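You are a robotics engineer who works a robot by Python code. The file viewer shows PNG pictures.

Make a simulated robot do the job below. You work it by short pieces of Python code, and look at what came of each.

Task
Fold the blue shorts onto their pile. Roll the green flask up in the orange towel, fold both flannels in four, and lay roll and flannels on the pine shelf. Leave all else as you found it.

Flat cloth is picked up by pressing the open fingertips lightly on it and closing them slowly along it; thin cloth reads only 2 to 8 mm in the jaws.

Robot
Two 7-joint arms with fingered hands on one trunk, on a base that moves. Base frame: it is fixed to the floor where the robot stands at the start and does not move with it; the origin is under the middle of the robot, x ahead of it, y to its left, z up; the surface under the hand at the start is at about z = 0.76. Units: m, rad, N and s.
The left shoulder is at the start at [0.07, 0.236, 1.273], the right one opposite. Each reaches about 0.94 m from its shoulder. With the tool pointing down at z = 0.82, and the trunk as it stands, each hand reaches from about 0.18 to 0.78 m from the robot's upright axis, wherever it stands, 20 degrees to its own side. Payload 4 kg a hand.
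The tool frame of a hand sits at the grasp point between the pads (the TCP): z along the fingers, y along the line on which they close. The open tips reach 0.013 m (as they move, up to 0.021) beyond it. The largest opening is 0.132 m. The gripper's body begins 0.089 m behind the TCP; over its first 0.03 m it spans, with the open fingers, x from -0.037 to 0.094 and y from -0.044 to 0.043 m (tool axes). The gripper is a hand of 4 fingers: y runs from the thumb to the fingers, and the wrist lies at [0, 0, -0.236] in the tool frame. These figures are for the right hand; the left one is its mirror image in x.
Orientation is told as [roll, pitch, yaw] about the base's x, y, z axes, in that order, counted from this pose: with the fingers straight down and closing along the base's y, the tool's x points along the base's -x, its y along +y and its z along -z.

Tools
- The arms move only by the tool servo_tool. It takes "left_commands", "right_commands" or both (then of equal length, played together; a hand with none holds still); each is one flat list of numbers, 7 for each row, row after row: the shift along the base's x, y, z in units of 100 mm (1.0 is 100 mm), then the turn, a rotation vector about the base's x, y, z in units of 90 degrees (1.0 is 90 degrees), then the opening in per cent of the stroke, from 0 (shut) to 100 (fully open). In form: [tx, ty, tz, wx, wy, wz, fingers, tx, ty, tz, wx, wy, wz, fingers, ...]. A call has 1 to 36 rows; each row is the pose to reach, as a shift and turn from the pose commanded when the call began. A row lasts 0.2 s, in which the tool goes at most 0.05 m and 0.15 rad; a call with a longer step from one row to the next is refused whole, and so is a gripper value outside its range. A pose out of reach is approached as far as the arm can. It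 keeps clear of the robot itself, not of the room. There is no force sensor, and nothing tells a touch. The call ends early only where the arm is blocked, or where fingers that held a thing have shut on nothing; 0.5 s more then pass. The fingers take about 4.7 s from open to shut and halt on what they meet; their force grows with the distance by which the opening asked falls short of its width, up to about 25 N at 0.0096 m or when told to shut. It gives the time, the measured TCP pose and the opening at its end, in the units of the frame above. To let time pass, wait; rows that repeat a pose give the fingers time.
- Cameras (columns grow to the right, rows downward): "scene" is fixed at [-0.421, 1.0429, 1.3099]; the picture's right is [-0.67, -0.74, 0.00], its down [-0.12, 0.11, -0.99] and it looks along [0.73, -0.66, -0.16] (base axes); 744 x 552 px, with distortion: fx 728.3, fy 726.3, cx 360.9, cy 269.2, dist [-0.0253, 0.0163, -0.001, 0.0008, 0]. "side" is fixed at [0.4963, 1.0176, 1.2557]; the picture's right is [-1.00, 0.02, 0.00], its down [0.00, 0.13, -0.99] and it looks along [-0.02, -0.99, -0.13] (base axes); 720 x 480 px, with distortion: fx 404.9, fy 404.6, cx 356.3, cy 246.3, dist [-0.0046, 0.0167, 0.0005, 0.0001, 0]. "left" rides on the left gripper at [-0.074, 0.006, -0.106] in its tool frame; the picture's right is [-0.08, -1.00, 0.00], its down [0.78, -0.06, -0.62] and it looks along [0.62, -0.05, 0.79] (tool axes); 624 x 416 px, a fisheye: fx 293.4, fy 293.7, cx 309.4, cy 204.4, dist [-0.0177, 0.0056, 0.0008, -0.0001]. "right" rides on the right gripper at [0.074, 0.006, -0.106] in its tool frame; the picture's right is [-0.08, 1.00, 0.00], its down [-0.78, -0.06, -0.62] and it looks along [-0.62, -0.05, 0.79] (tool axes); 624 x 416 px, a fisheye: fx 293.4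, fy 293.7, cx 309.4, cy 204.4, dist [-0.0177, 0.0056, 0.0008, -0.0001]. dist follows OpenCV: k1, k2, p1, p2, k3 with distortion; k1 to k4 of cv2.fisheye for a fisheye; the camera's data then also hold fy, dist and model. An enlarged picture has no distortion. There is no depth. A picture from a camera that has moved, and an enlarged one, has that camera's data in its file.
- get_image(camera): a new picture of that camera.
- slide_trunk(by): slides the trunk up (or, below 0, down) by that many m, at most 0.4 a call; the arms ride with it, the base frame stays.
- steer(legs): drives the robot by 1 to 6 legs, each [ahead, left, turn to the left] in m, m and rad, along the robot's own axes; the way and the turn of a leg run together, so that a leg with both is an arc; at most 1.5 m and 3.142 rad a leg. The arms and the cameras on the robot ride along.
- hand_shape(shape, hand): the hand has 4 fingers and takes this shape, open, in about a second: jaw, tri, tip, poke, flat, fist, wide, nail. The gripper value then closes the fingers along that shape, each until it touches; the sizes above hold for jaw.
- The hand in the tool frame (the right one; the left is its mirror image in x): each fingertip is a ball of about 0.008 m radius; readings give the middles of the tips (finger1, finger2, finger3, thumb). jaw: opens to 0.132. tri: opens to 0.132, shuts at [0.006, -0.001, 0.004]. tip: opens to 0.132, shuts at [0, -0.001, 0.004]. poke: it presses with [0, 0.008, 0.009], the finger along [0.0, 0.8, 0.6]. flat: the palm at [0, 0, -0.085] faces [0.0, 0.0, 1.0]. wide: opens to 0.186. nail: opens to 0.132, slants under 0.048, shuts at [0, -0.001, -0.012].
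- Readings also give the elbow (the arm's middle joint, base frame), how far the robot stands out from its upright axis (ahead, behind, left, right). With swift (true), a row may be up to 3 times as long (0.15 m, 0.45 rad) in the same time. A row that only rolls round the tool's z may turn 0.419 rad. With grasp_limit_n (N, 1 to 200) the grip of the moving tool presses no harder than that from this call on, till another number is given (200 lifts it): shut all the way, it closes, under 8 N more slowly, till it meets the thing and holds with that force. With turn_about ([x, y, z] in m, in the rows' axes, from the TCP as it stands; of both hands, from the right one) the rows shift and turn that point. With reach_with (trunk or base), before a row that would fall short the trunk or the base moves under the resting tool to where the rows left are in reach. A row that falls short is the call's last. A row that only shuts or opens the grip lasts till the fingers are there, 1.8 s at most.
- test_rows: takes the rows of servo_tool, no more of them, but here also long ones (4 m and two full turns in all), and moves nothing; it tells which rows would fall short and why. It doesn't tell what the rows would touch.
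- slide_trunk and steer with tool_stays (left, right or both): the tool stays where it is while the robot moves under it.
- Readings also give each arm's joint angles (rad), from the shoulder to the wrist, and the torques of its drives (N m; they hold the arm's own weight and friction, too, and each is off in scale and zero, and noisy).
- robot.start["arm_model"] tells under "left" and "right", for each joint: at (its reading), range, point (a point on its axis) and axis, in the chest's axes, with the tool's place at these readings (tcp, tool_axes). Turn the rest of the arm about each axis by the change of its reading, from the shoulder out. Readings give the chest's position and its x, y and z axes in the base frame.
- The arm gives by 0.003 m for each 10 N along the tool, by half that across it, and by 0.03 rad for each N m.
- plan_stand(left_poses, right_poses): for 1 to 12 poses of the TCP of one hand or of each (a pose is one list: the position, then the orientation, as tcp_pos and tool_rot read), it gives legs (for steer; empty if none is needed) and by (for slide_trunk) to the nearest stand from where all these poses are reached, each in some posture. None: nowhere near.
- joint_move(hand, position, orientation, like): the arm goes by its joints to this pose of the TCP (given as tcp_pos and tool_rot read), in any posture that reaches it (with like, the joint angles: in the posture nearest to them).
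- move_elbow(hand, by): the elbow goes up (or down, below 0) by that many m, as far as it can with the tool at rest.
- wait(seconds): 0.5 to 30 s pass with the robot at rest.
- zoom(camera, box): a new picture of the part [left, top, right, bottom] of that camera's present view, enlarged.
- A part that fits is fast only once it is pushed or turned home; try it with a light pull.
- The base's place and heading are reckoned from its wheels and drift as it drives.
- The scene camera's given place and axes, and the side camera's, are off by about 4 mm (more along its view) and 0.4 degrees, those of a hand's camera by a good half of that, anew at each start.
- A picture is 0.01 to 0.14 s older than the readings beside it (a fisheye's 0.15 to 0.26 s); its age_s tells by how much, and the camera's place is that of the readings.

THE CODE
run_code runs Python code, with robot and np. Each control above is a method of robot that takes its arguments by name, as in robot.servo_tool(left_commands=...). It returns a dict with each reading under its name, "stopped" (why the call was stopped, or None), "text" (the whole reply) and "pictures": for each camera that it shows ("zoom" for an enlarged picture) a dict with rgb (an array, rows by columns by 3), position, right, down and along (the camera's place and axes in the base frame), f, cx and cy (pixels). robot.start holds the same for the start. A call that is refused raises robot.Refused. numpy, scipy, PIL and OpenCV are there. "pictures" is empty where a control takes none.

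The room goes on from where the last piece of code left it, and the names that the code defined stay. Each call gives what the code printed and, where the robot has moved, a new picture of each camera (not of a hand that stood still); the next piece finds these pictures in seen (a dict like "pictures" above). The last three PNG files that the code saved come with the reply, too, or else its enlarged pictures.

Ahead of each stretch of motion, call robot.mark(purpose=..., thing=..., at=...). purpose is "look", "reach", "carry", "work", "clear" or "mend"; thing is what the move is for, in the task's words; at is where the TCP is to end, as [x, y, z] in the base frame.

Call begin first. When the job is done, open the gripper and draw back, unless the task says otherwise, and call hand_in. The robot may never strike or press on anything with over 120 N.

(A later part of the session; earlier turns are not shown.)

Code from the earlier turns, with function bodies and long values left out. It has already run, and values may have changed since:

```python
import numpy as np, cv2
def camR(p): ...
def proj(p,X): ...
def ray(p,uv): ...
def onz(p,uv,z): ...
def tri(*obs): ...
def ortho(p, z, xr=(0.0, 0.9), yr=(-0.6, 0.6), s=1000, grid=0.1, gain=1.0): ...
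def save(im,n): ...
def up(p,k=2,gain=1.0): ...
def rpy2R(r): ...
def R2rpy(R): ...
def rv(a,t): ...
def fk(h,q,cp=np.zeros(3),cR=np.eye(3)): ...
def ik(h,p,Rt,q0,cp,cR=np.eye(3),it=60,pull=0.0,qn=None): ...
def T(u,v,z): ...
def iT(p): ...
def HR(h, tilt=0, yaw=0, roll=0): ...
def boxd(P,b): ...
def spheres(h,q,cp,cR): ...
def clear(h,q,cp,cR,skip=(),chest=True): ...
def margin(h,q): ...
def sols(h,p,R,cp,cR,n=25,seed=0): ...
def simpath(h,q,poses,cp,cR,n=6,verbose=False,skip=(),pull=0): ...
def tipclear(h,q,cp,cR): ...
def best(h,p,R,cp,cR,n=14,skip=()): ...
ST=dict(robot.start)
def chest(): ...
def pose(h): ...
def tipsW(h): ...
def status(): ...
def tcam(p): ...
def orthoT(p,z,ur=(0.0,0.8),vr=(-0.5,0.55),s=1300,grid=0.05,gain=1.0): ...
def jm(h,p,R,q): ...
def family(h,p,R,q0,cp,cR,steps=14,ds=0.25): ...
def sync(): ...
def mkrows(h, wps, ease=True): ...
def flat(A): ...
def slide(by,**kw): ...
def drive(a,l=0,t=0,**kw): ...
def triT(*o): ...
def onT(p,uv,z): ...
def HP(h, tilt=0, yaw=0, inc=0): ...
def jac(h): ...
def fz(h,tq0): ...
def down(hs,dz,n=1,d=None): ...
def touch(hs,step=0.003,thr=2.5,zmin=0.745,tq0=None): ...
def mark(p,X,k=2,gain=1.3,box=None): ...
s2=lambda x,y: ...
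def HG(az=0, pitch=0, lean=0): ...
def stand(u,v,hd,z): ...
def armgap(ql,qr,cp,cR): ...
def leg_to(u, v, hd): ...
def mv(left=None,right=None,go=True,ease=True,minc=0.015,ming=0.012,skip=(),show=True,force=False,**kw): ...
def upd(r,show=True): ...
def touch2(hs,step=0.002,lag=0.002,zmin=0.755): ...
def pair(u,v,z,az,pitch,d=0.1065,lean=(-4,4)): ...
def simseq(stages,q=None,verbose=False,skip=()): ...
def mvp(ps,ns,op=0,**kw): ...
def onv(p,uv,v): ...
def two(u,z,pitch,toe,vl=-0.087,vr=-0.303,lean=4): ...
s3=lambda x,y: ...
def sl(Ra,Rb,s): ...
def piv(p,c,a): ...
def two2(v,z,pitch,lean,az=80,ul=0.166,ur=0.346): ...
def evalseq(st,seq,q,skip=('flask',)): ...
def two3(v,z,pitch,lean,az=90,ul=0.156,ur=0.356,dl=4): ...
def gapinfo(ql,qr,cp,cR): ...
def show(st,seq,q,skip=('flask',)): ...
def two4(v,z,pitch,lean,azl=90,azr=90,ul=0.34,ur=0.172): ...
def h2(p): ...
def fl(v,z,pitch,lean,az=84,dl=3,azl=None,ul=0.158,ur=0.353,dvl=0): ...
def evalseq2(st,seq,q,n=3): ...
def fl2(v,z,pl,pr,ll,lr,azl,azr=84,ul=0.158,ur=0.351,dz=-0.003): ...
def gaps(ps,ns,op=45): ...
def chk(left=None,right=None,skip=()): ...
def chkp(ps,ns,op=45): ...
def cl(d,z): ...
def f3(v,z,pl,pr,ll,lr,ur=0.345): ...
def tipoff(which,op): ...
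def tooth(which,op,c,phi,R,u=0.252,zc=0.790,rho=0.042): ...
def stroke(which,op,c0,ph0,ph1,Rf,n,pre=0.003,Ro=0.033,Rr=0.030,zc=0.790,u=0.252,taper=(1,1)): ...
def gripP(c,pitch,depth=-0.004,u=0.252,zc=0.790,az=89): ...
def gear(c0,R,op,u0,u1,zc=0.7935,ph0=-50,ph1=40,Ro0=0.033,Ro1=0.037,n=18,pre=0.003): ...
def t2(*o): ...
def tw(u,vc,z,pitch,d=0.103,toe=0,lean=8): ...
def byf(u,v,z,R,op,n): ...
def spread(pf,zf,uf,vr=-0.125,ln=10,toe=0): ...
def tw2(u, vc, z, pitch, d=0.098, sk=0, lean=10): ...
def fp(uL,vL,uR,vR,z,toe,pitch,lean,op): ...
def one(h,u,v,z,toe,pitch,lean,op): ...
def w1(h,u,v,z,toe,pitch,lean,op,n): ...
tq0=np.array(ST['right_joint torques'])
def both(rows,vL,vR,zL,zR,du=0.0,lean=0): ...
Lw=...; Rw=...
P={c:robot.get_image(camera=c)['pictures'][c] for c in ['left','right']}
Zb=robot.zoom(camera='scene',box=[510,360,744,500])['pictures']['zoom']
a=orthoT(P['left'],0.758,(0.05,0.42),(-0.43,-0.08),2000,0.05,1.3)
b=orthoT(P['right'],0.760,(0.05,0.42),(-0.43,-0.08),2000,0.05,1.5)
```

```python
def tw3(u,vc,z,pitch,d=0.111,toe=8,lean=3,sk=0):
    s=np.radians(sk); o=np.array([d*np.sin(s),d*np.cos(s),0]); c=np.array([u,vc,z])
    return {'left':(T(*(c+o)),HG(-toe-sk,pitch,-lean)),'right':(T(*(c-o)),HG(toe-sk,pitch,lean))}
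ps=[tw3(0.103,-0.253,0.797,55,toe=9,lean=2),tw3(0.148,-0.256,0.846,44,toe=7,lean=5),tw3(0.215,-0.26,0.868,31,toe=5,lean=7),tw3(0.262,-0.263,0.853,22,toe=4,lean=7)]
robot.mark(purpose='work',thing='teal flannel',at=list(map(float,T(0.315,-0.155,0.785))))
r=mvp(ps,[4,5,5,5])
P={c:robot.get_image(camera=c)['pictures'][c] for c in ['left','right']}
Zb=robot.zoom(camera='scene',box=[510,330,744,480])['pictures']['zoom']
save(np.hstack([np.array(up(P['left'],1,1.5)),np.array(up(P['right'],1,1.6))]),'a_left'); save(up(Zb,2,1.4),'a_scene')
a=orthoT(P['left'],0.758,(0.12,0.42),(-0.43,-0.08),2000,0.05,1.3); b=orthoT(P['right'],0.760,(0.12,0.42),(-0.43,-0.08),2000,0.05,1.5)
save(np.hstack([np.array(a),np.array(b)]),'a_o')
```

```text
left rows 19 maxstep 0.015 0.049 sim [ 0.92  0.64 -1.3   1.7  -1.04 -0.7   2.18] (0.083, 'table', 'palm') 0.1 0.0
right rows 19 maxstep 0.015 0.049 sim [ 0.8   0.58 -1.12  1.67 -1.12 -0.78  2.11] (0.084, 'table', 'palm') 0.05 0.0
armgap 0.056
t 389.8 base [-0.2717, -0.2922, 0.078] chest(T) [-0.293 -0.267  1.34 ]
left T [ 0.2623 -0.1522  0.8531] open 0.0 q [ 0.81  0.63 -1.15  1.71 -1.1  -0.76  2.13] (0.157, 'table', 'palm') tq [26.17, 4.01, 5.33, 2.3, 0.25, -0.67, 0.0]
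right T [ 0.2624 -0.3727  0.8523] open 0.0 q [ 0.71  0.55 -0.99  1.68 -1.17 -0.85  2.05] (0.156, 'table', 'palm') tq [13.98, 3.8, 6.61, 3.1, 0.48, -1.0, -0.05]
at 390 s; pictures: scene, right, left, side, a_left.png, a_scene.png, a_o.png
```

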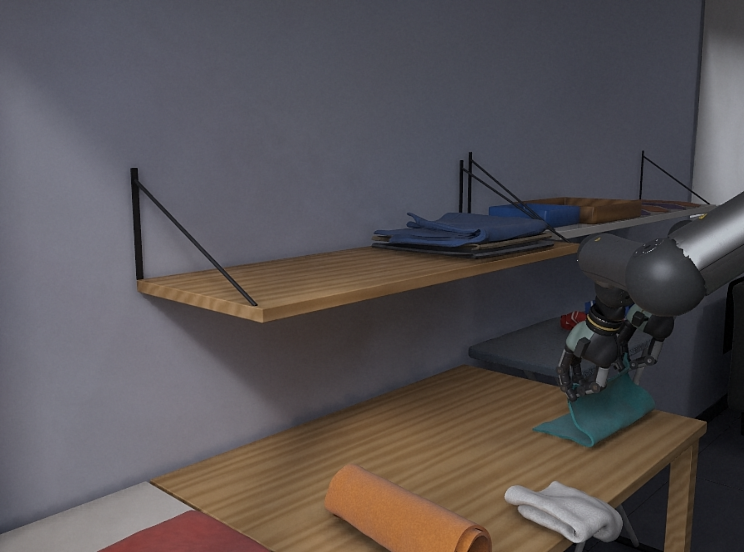

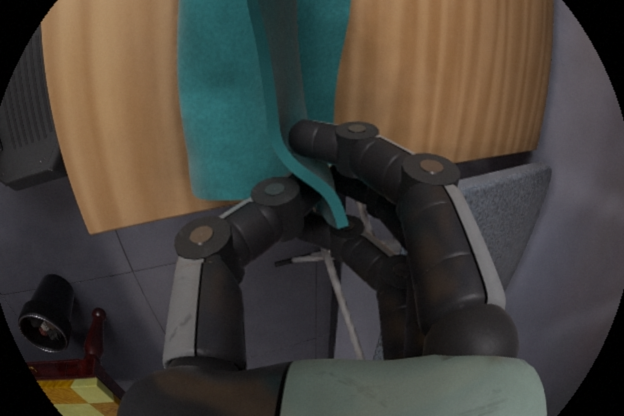

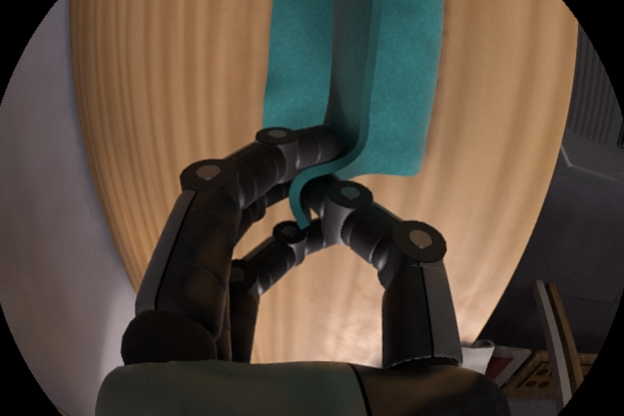

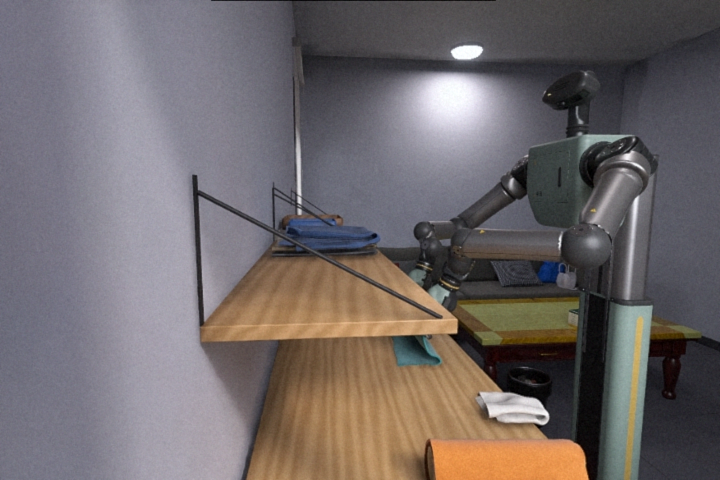

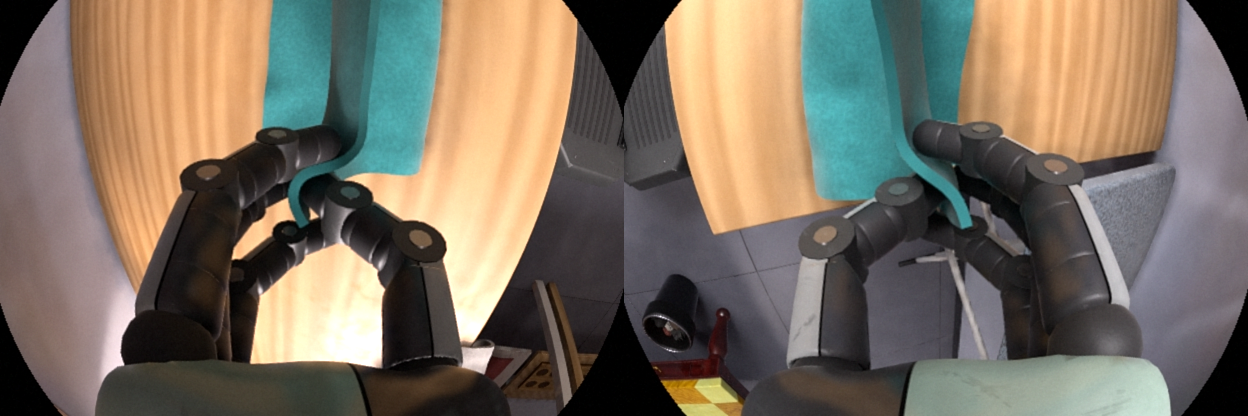

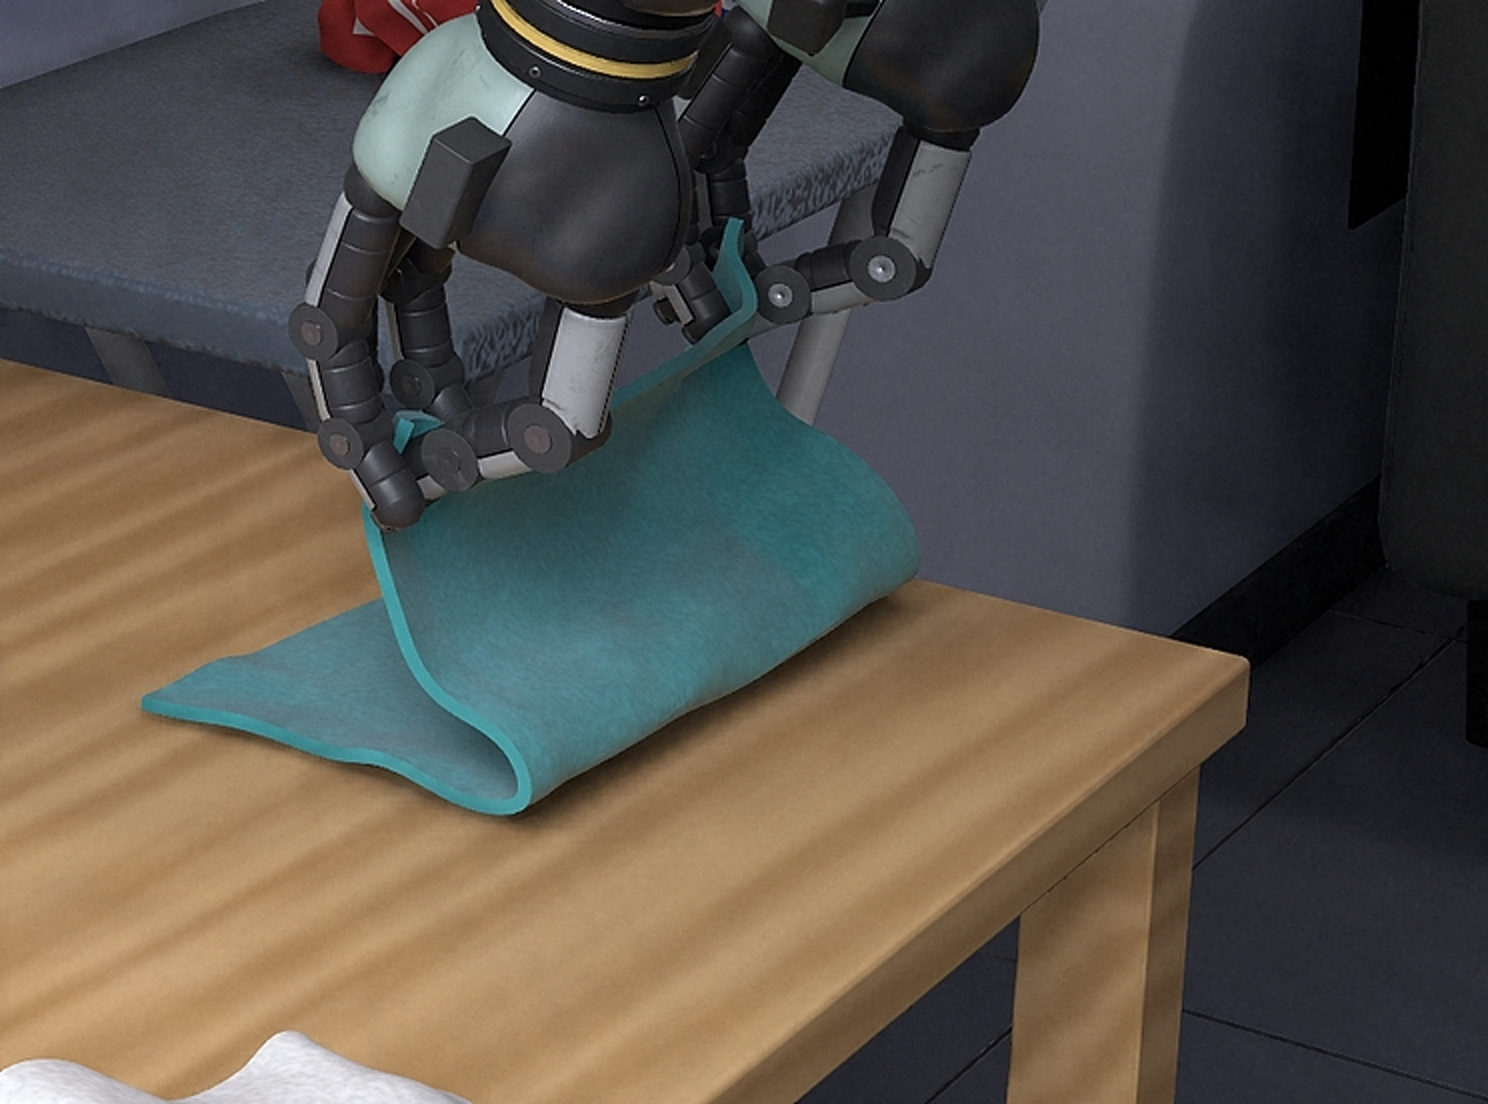

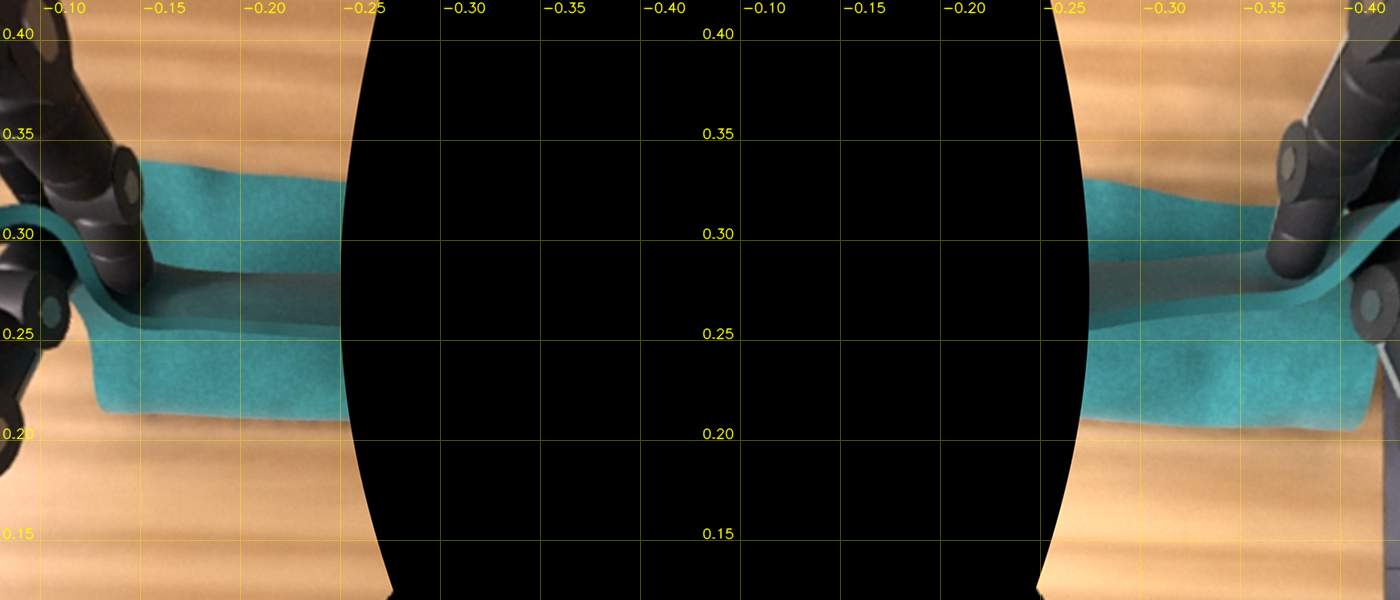

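```python
ps=[tw3(0.288,-0.269,0.818,16,toe=3,lean=6,sk=4),tw3(0.298,-0.272,0.785,13,toe=3,lean=5,sk=6.5)]
r=mvp(ps,[4,5])
P={c:robot.get_image(camera=c)['pictures'][c] for c in ['left','right']}
Zb=robot.zoom(camera='scene',box=[510,350,680,470])['pictures']['zoom']
save(np.hstack([np.array(up(P['left'],1,1.5)),np.array(up(P['right'],1,1.6))]),'a_left'); save(up(Zb,2,1.4),'a_scene')
a=orthoT(P['left'],0.760,(0.12,0.42),(-0.43,-0.08),2000,0.05,1.3); b=orthoT(P['right'],0.762,(0.12,0.42),(-0.43,-0.08),2000,0.05,1.5)
save(np.hstack([np.array(a),np.array(b)]),'a_o')
```

```text
left rows 9 maxstep 0.016 0.039 sim [ 0.91  0.4  -1.21  1.17 -1.07 -0.57  1.84] (0.089, 'shelf', 'wrist') 0.35 0.0
right rows 9 maxstep 0.013 0.047 sim [ 0.76  0.4  -1.01  1.29 -1.14 -0.8   2.02] (0.094, 'table', 'palm') 0.27 0.0
armgap 0.044
t 392.3 base [-0.2717, -0.2922, 0.078] chest(T) [-0.293 -0.267  1.34 ]
left T [ 0.311  -0.1626  0.7841] open 0.0 q [ 0.9   0.39 -1.2   1.18 -1.07 -0.59  1.83] (0.09, 'shelf', 'wrist') tq [30.17, 2.83, 4.51, 2.35, 0.33, -0.54, -0.03]
right T [ 0.2864 -0.3815  0.7845] open 0.0 q [ 0.75  0.4  -1.    1.29 -1.14 -0.8   2.01] (0.094, 'table', 'palm') tq [14.75, 2.75, 5.38, 2.85, 0.17, -0.8, -0.06]
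at 392 s; pictures: scene, right, left, side, a_left.png, a_scene.png, a_o.png
```

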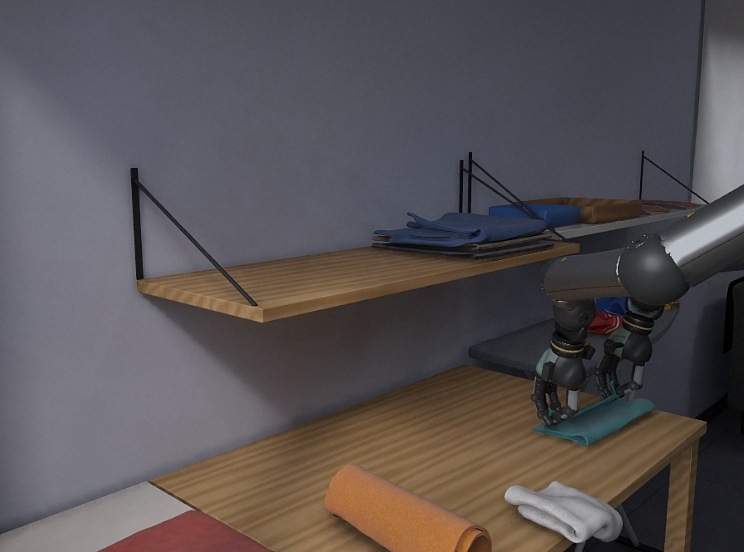

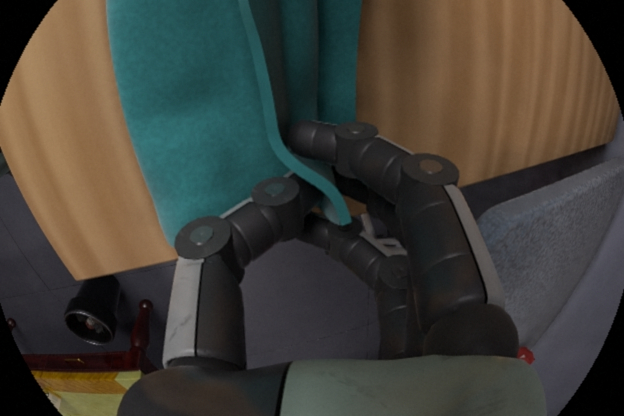

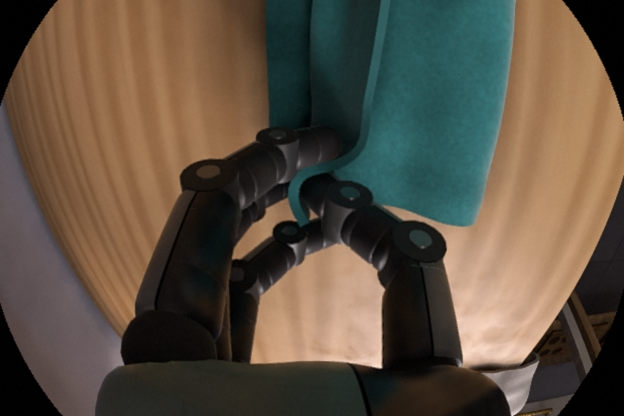

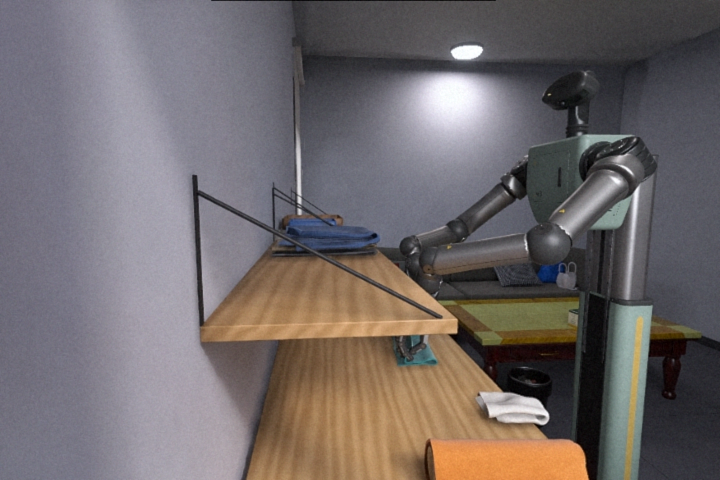

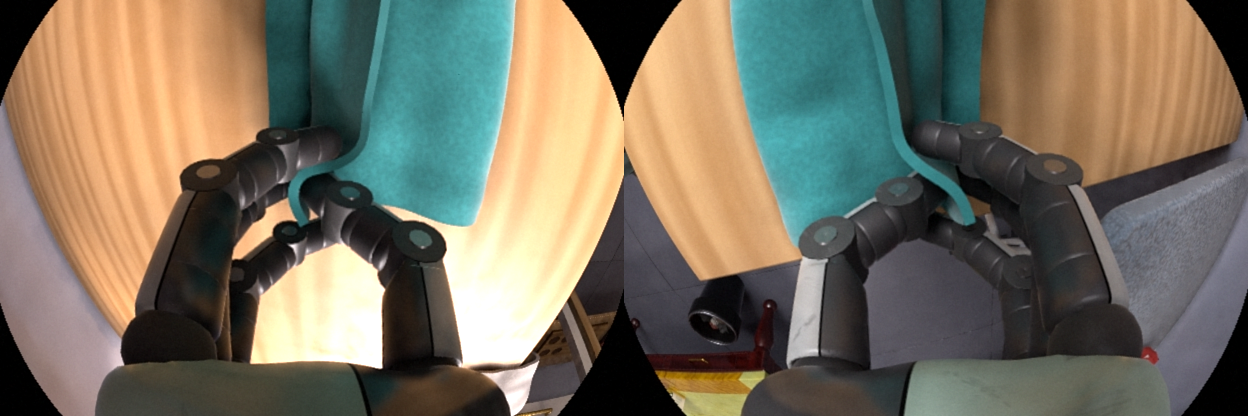

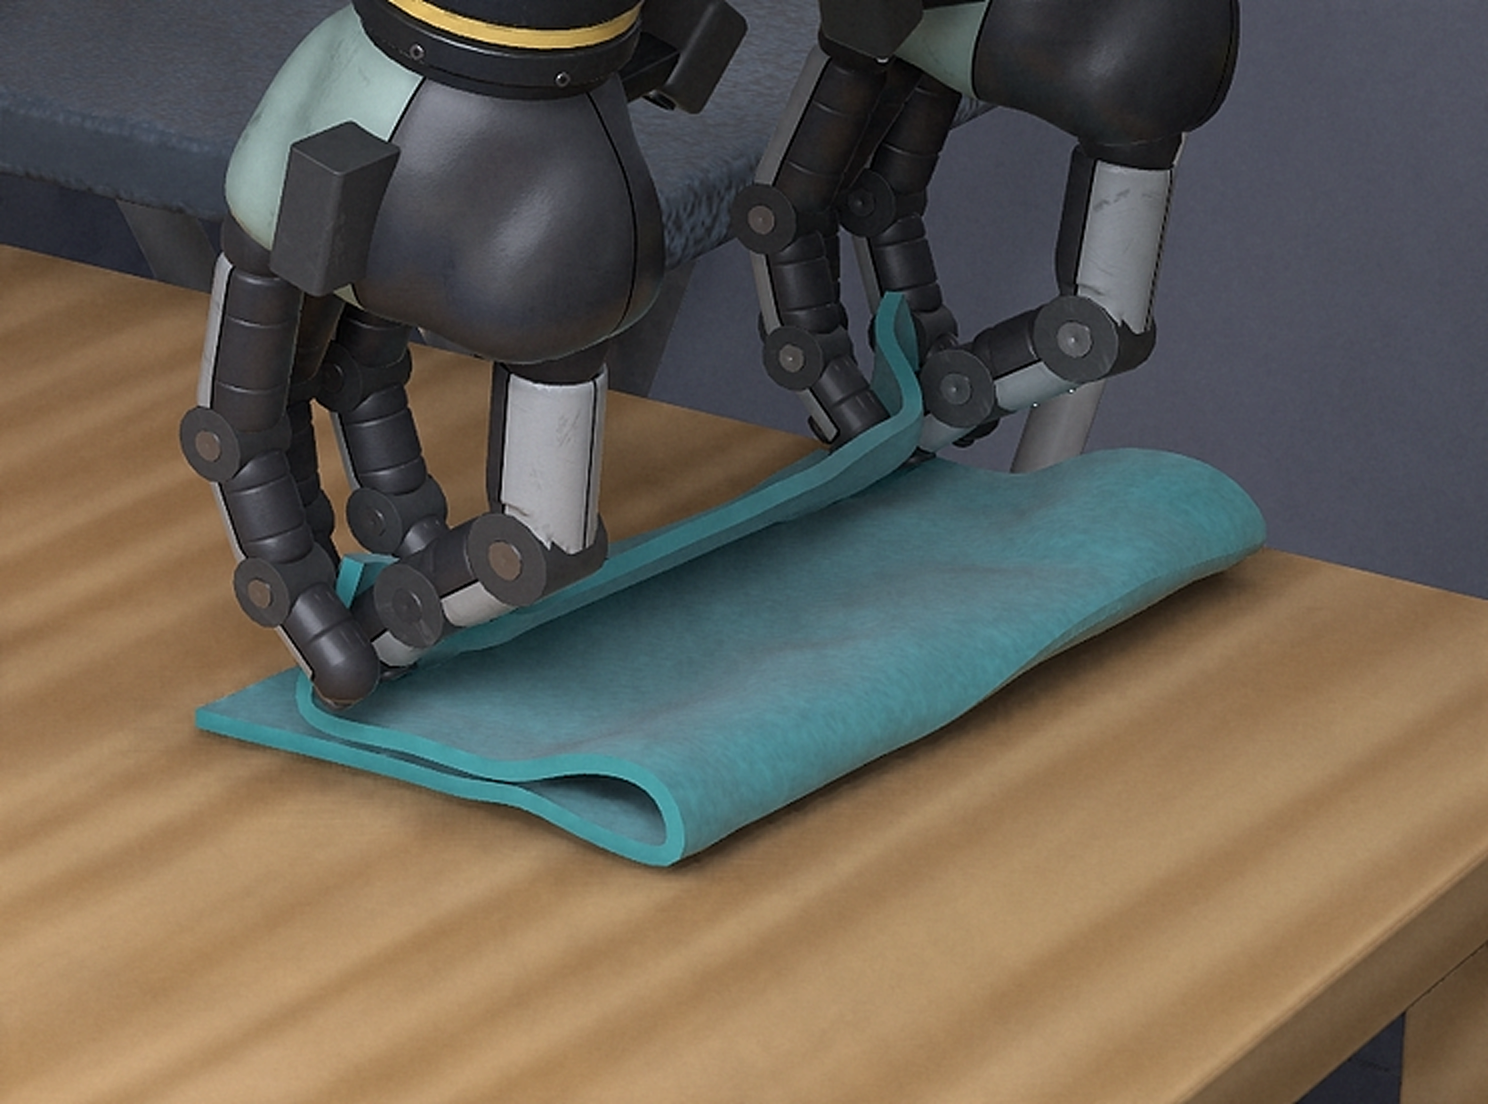

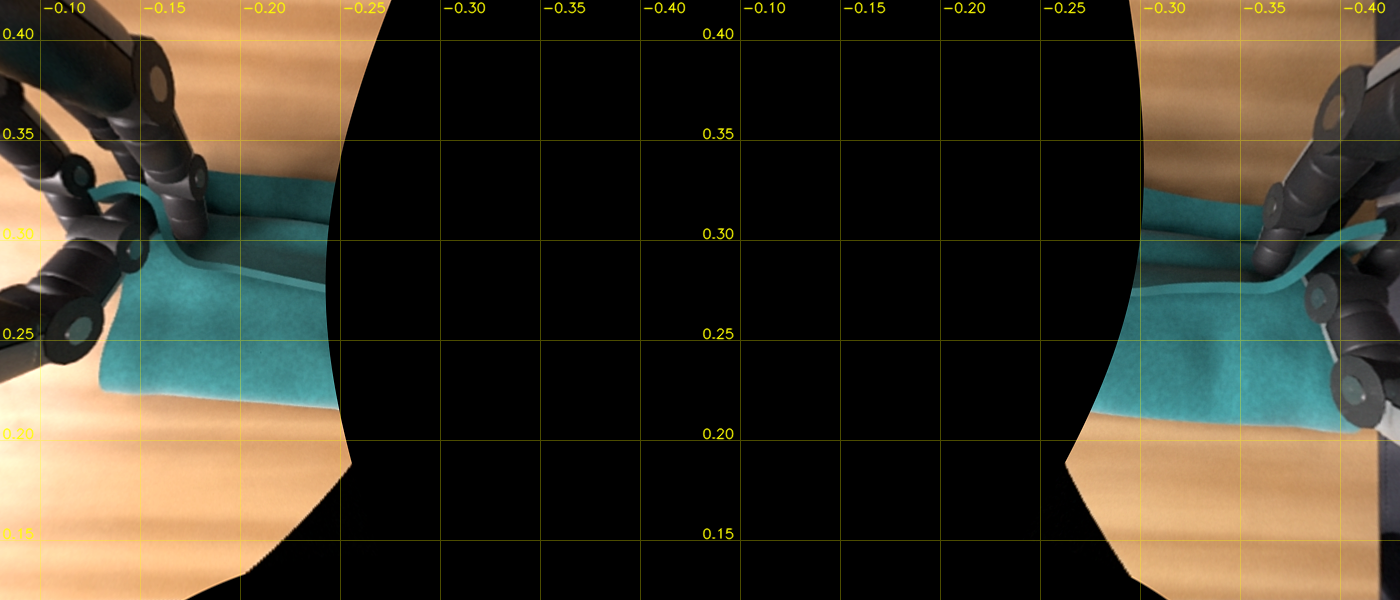

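```python
robot.mark(purpose='clear',thing='teal flannel',at=list(map(float,T(0.29,-0.15,0.83))))
ps=[tw3(0.286,-0.272,0.788,13,toe=3,lean=5,sk=6.5),tw3(0.288,-0.272,0.789,12,toe=3,lean=5,sk=6.5),tw3(0.296,-0.272,0.794,11,d=0.112,toe=3,lean=5,sk=6.5),tw3(0.293,-0.272,0.832,11,d=0.115,toe=3,lean=5,sk=6)]
r=mvp(ps,[3,4,5,5],op=[0,14,34,46])
P={c:robot.get_image(camera=c)['pictures'][c] for c in ['left','right']}
Zb=robot.zoom(camera='scene',box=[510,350,680,470])['pictures']['zoom']
save(up(Zb,2,1.4),'a_scene')
a=orthoT(P['left'],0.762,(0.12,0.42),(-0.43,-0.08),2000,0.05,1.3); b=orthoT(P['right'],0.764,(0.12,0.42),(-0.43,-0.08),2000,0.05,1.5)
save(np.hstack([np.array(a),np.array(b)]),'a_o')
```

```text
left rows 17 maxstep 0.011 0.006 sim [ 0.95  0.42 -1.15  1.26 -1.26 -0.59  1.97] (0.079, 'shelf', 'wrist') 0.21 0.0
right rows 17 maxstep 0.011 0.006 sim [ 0.8   0.4  -0.94  1.36 -1.37 -0.79  2.17] (0.094, 'table', 'palm') 0.1 0.0
armgap 0.044
t 396.7 base [-0.2717, -0.2922, 0.078] chest(T) [-0.292 -0.267  1.34 ]
left T [ 0.3057 -0.158   0.8317] open 0.0591 q [ 0.94  0.42 -1.14  1.26 -1.26 -0.6   1.97] (0.083, 'shelf', 'wrist') tq [31.19, 0.23, 4.89, 2.56, 0.37, 0.04, 0.01]
right T [ 0.2818 -0.3856  0.8313] open 0.0597 q [ 0.82  0.42 -0.99  1.37 -1.35 -0.77  2.19] (0.111, 'shelf', 'wrist') tq [16.05, 1.19, 6.25, 3.21, 0.55, -0.16, -0.05]
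at 397 s; pictures: scene, right, left, side, a_scene.png, a_o.png
```

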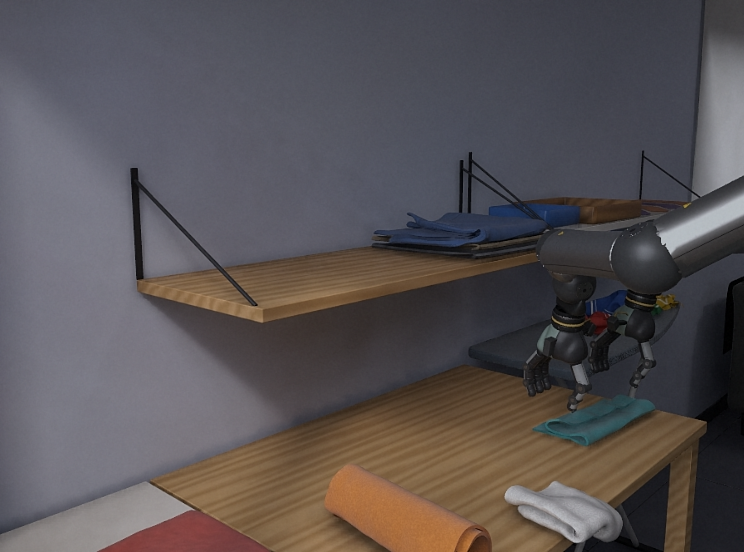

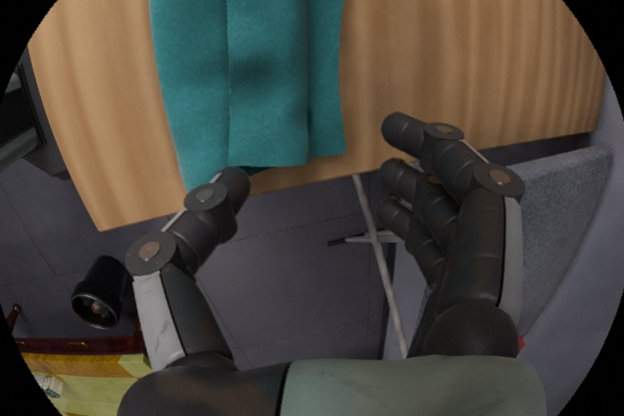

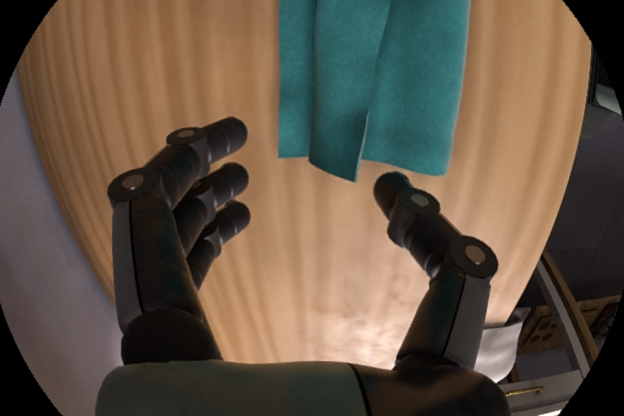

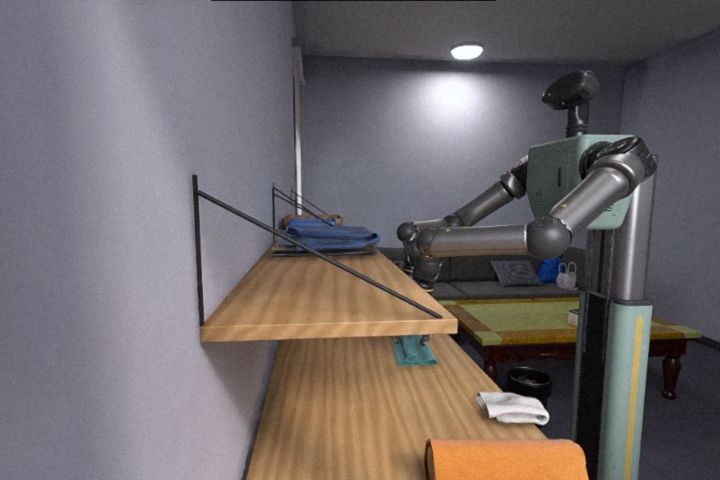

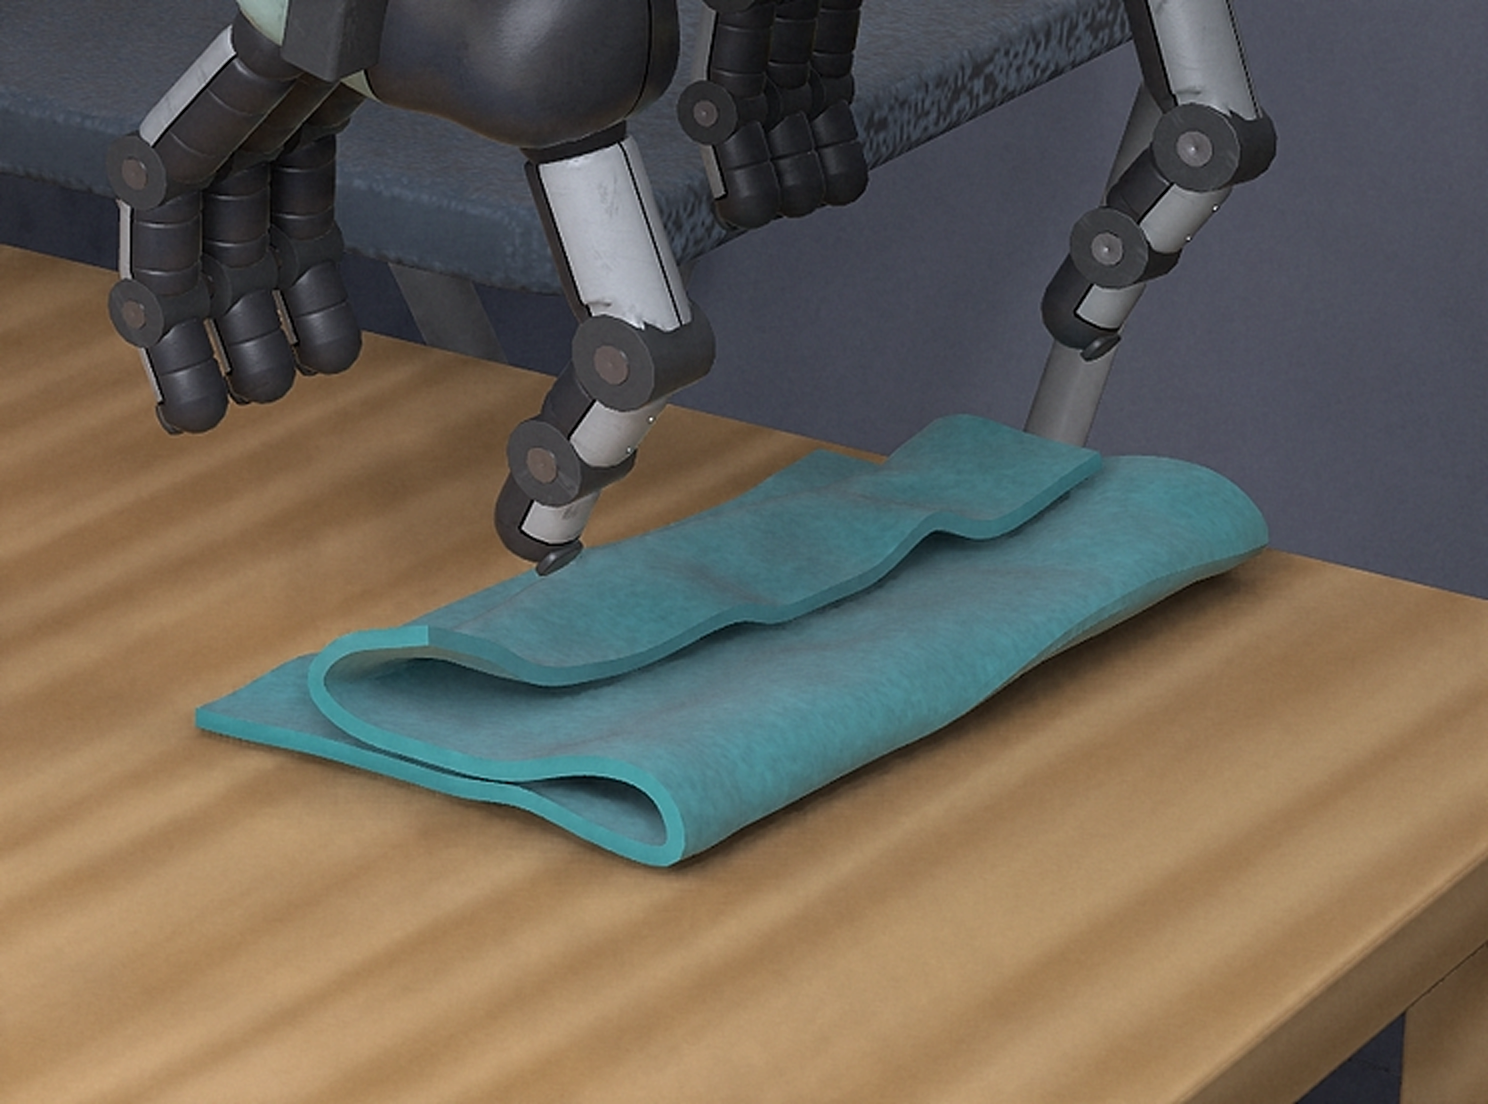

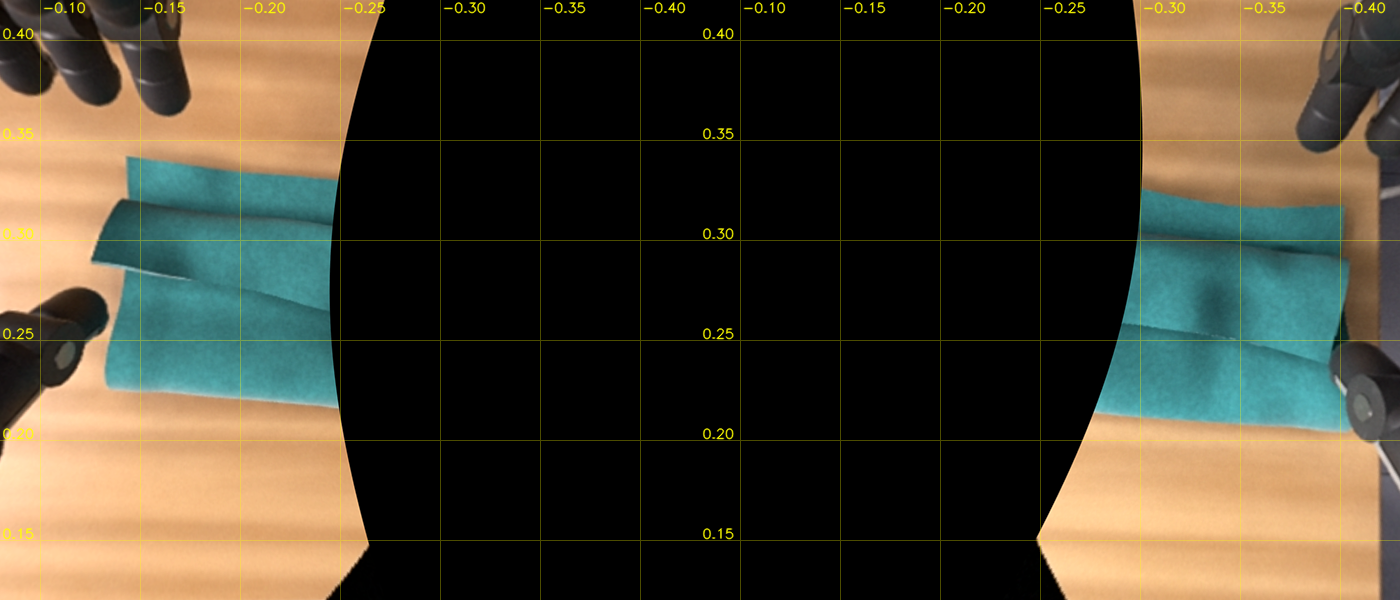

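```python
print('hemL',t2((Zb,(428,632)),(P['left'],(714,361))))
print('hemR',t2((Zb,(1098,458)),(P['right'],(458,335))))
print('spineR top',[onT(Zb,h2((1180,460)),z) for z in (0.785,0.79,0.795)])
print('low',[onT(Zb,h2((990,532)),z) for z in (0.775,0.78,0.785)],[onT(Zb,h2((560,680)),z) for z in (0.775,0.78)])
print(iT(tipsW('left')).round(4),iT(tipsW('right')).round(4))
Zc=robot.zoom(camera='right',box=[140,20,380,260])['pictures']['zoom']; save(up(Zc,2,1.8),'a_right')
```

```text
hemL (array([ 0.2883, -0.1465,  0.8031]), [0.0026, 0.0026])
hemR (array([ 0.242 , -0.3838,  0.7931]), [0.0014, 0.0014])
spineR top [array([ 0.2351, -0.4211,  0.785 ]), array([ 0.2297, -0.4069,  0.79  ]), array([ 0.2243, -0.3926,  0.795 ])]
low [array([ 0.259 , -0.3674,  0.775 ]), array([ 0.2534, -0.3539,  0.78  ]), array([ 0.2479, -0.3405,  0.785 ])] [array([ 0.2897, -0.2079,  0.775 ]), array([ 0.2839, -0.1959,  0.78  ])]
[[ 0.3393 -0.1873  0.8345]
 [ 0.3431 -0.1643  0.8347]
 [ 0.3471 -0.1411  0.8319]
 [ 0.268  -0.1524  0.8204]] [[ 0.3206 -0.3641  0.8362]
 [ 0.3201 -0.3875  0.8333]
 [ 0.3193 -0.4098  0.83  ]
 [ 0.2433 -0.3827  0.8193]]
at 397 s; pictures: a_right.png
```

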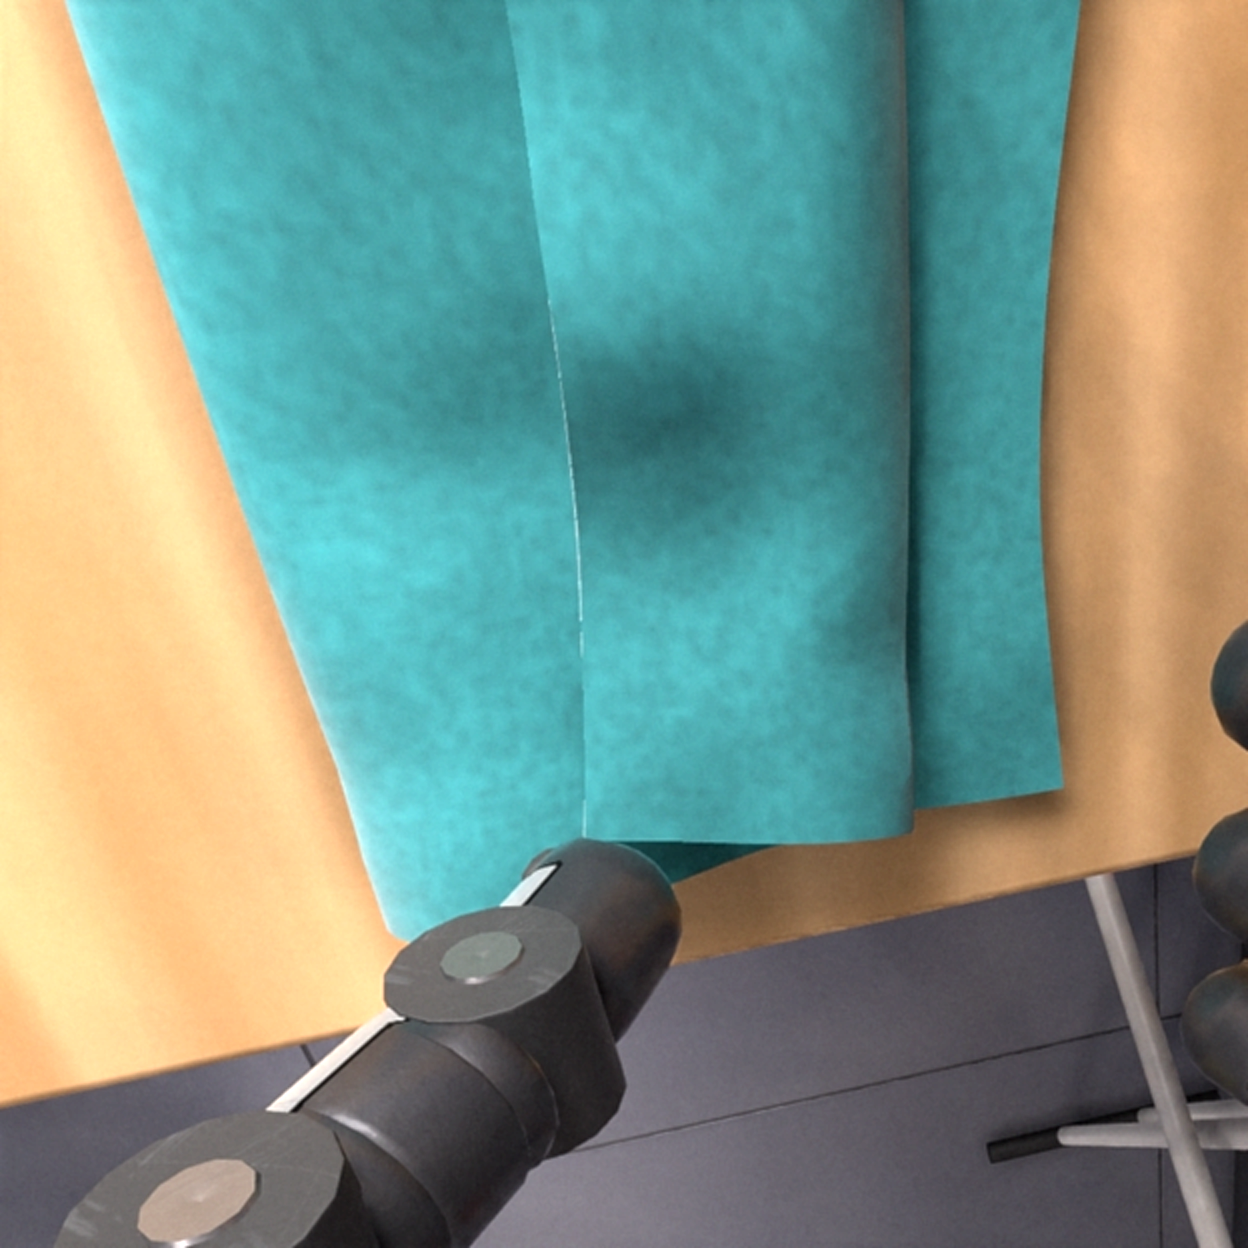

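```python
def wt(h,u,v,z,R,op,n): return (T(u,v,z)-R@tipoff('thumb',op),R,op,n)
RL=HG(-8,14,-6); RR=HG(-2,14,6); RL2=HG(-8,22,-6); RR2=HG(-2,22,6)
Lw=[wt('left',0.258,-0.160,0.800,RL,44,3),wt('left',0.262,-0.163,0.779,RL,42,3),wt('left',0.305,-0.167,0.778,HG(-8,18,-6),40,5),wt('left',0.348,-0.170,0.778,RL2,38,5),wt('left',0.352,-0.170,0.81,RL2,38,3)]
Rw=[wt('right',0.228,-0.372,0.800,RR,44,3),wt('right',0.230,-0.370,0.780,RR,42,3),wt('right',0.275,-0.372,0.778,HG(-2,18,6),38,5),wt('right',0.323,-0.375,0.779,RR2,34,5),wt('right',0.327,-0.375,0.81,RR2,34,3)]
robot.mark(purpose='mend',thing='teal flannel',at=list(map(float,Lw[-2][0])))
print([iT(w[0]).round(3) for w in Rw])
r=mv(left=Lw,right=Rw)
P={c:robot.get_image(camera=c)['pictures'][c] for c in ['left','right']}
Zb=robot.zoom(camera='scene',box=[510,350,680,470])['pictures']['zoom']
save(up(Zb,2,1.4),'a_scene')
a=orthoT(P['left'],0.762,(0.12,0.42),(-0.43,-0.08),2000,0.05,1.3); b=orthoT(P['right'],0.764,(0.12,0.42),(-0.43,-0.08),2000,0.05,1.5)
save(np.hstack([np.array(a),np.array(b)]),'a_o')
```

```text
[array([ 0.265, -0.374,  0.813]), array([ 0.266, -0.372,  0.793]), array([ 0.307, -0.374,  0.793]), array([ 0.352, -0.376,  0.795]), array([ 0.356, -0.376,  0.826])]
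left rows 19 maxstep 0.015 0.027 sim [ 0.96  0.37 -1.18  1.11 -0.94 -0.58  1.74] (0.06, 'shelf', 'wrist') 0.23 0.0
right rows 19 maxstep 0.015 0.028 sim [ 0.85  0.4  -1.06  1.25 -0.98 -0.77  1.89] (0.08, 'iron', 'palm') 0.14 0.0
armgap 0.033
t 401.0 base [-0.2717, -0.2922, 0.078] chest(T) [-0.292 -0.267  1.34 ]
left T [ 0.3836 -0.1747  0.8264] open 0.0502 q [ 0.96  0.36 -1.17  1.11 -0.95 -0.59  1.74] (0.06, 'shelf', 'wrist') tq [32.27, -0.18, 4.94, 2.65, 0.56, 0.19, -0.05]
right T [ 0.3566 -0.3762  0.8252] open 0.0443 q [ 0.85  0.4  -1.06  1.26 -0.98 -0.77  1.89] (0.092, 'shelf', 'palm') tq [17.29, 0.42, 6.44, 3.3, 0.8, -0.13, -0.06]
at 401 s; pictures: scene, right, left, side, a_scene.png, a_o.png
```

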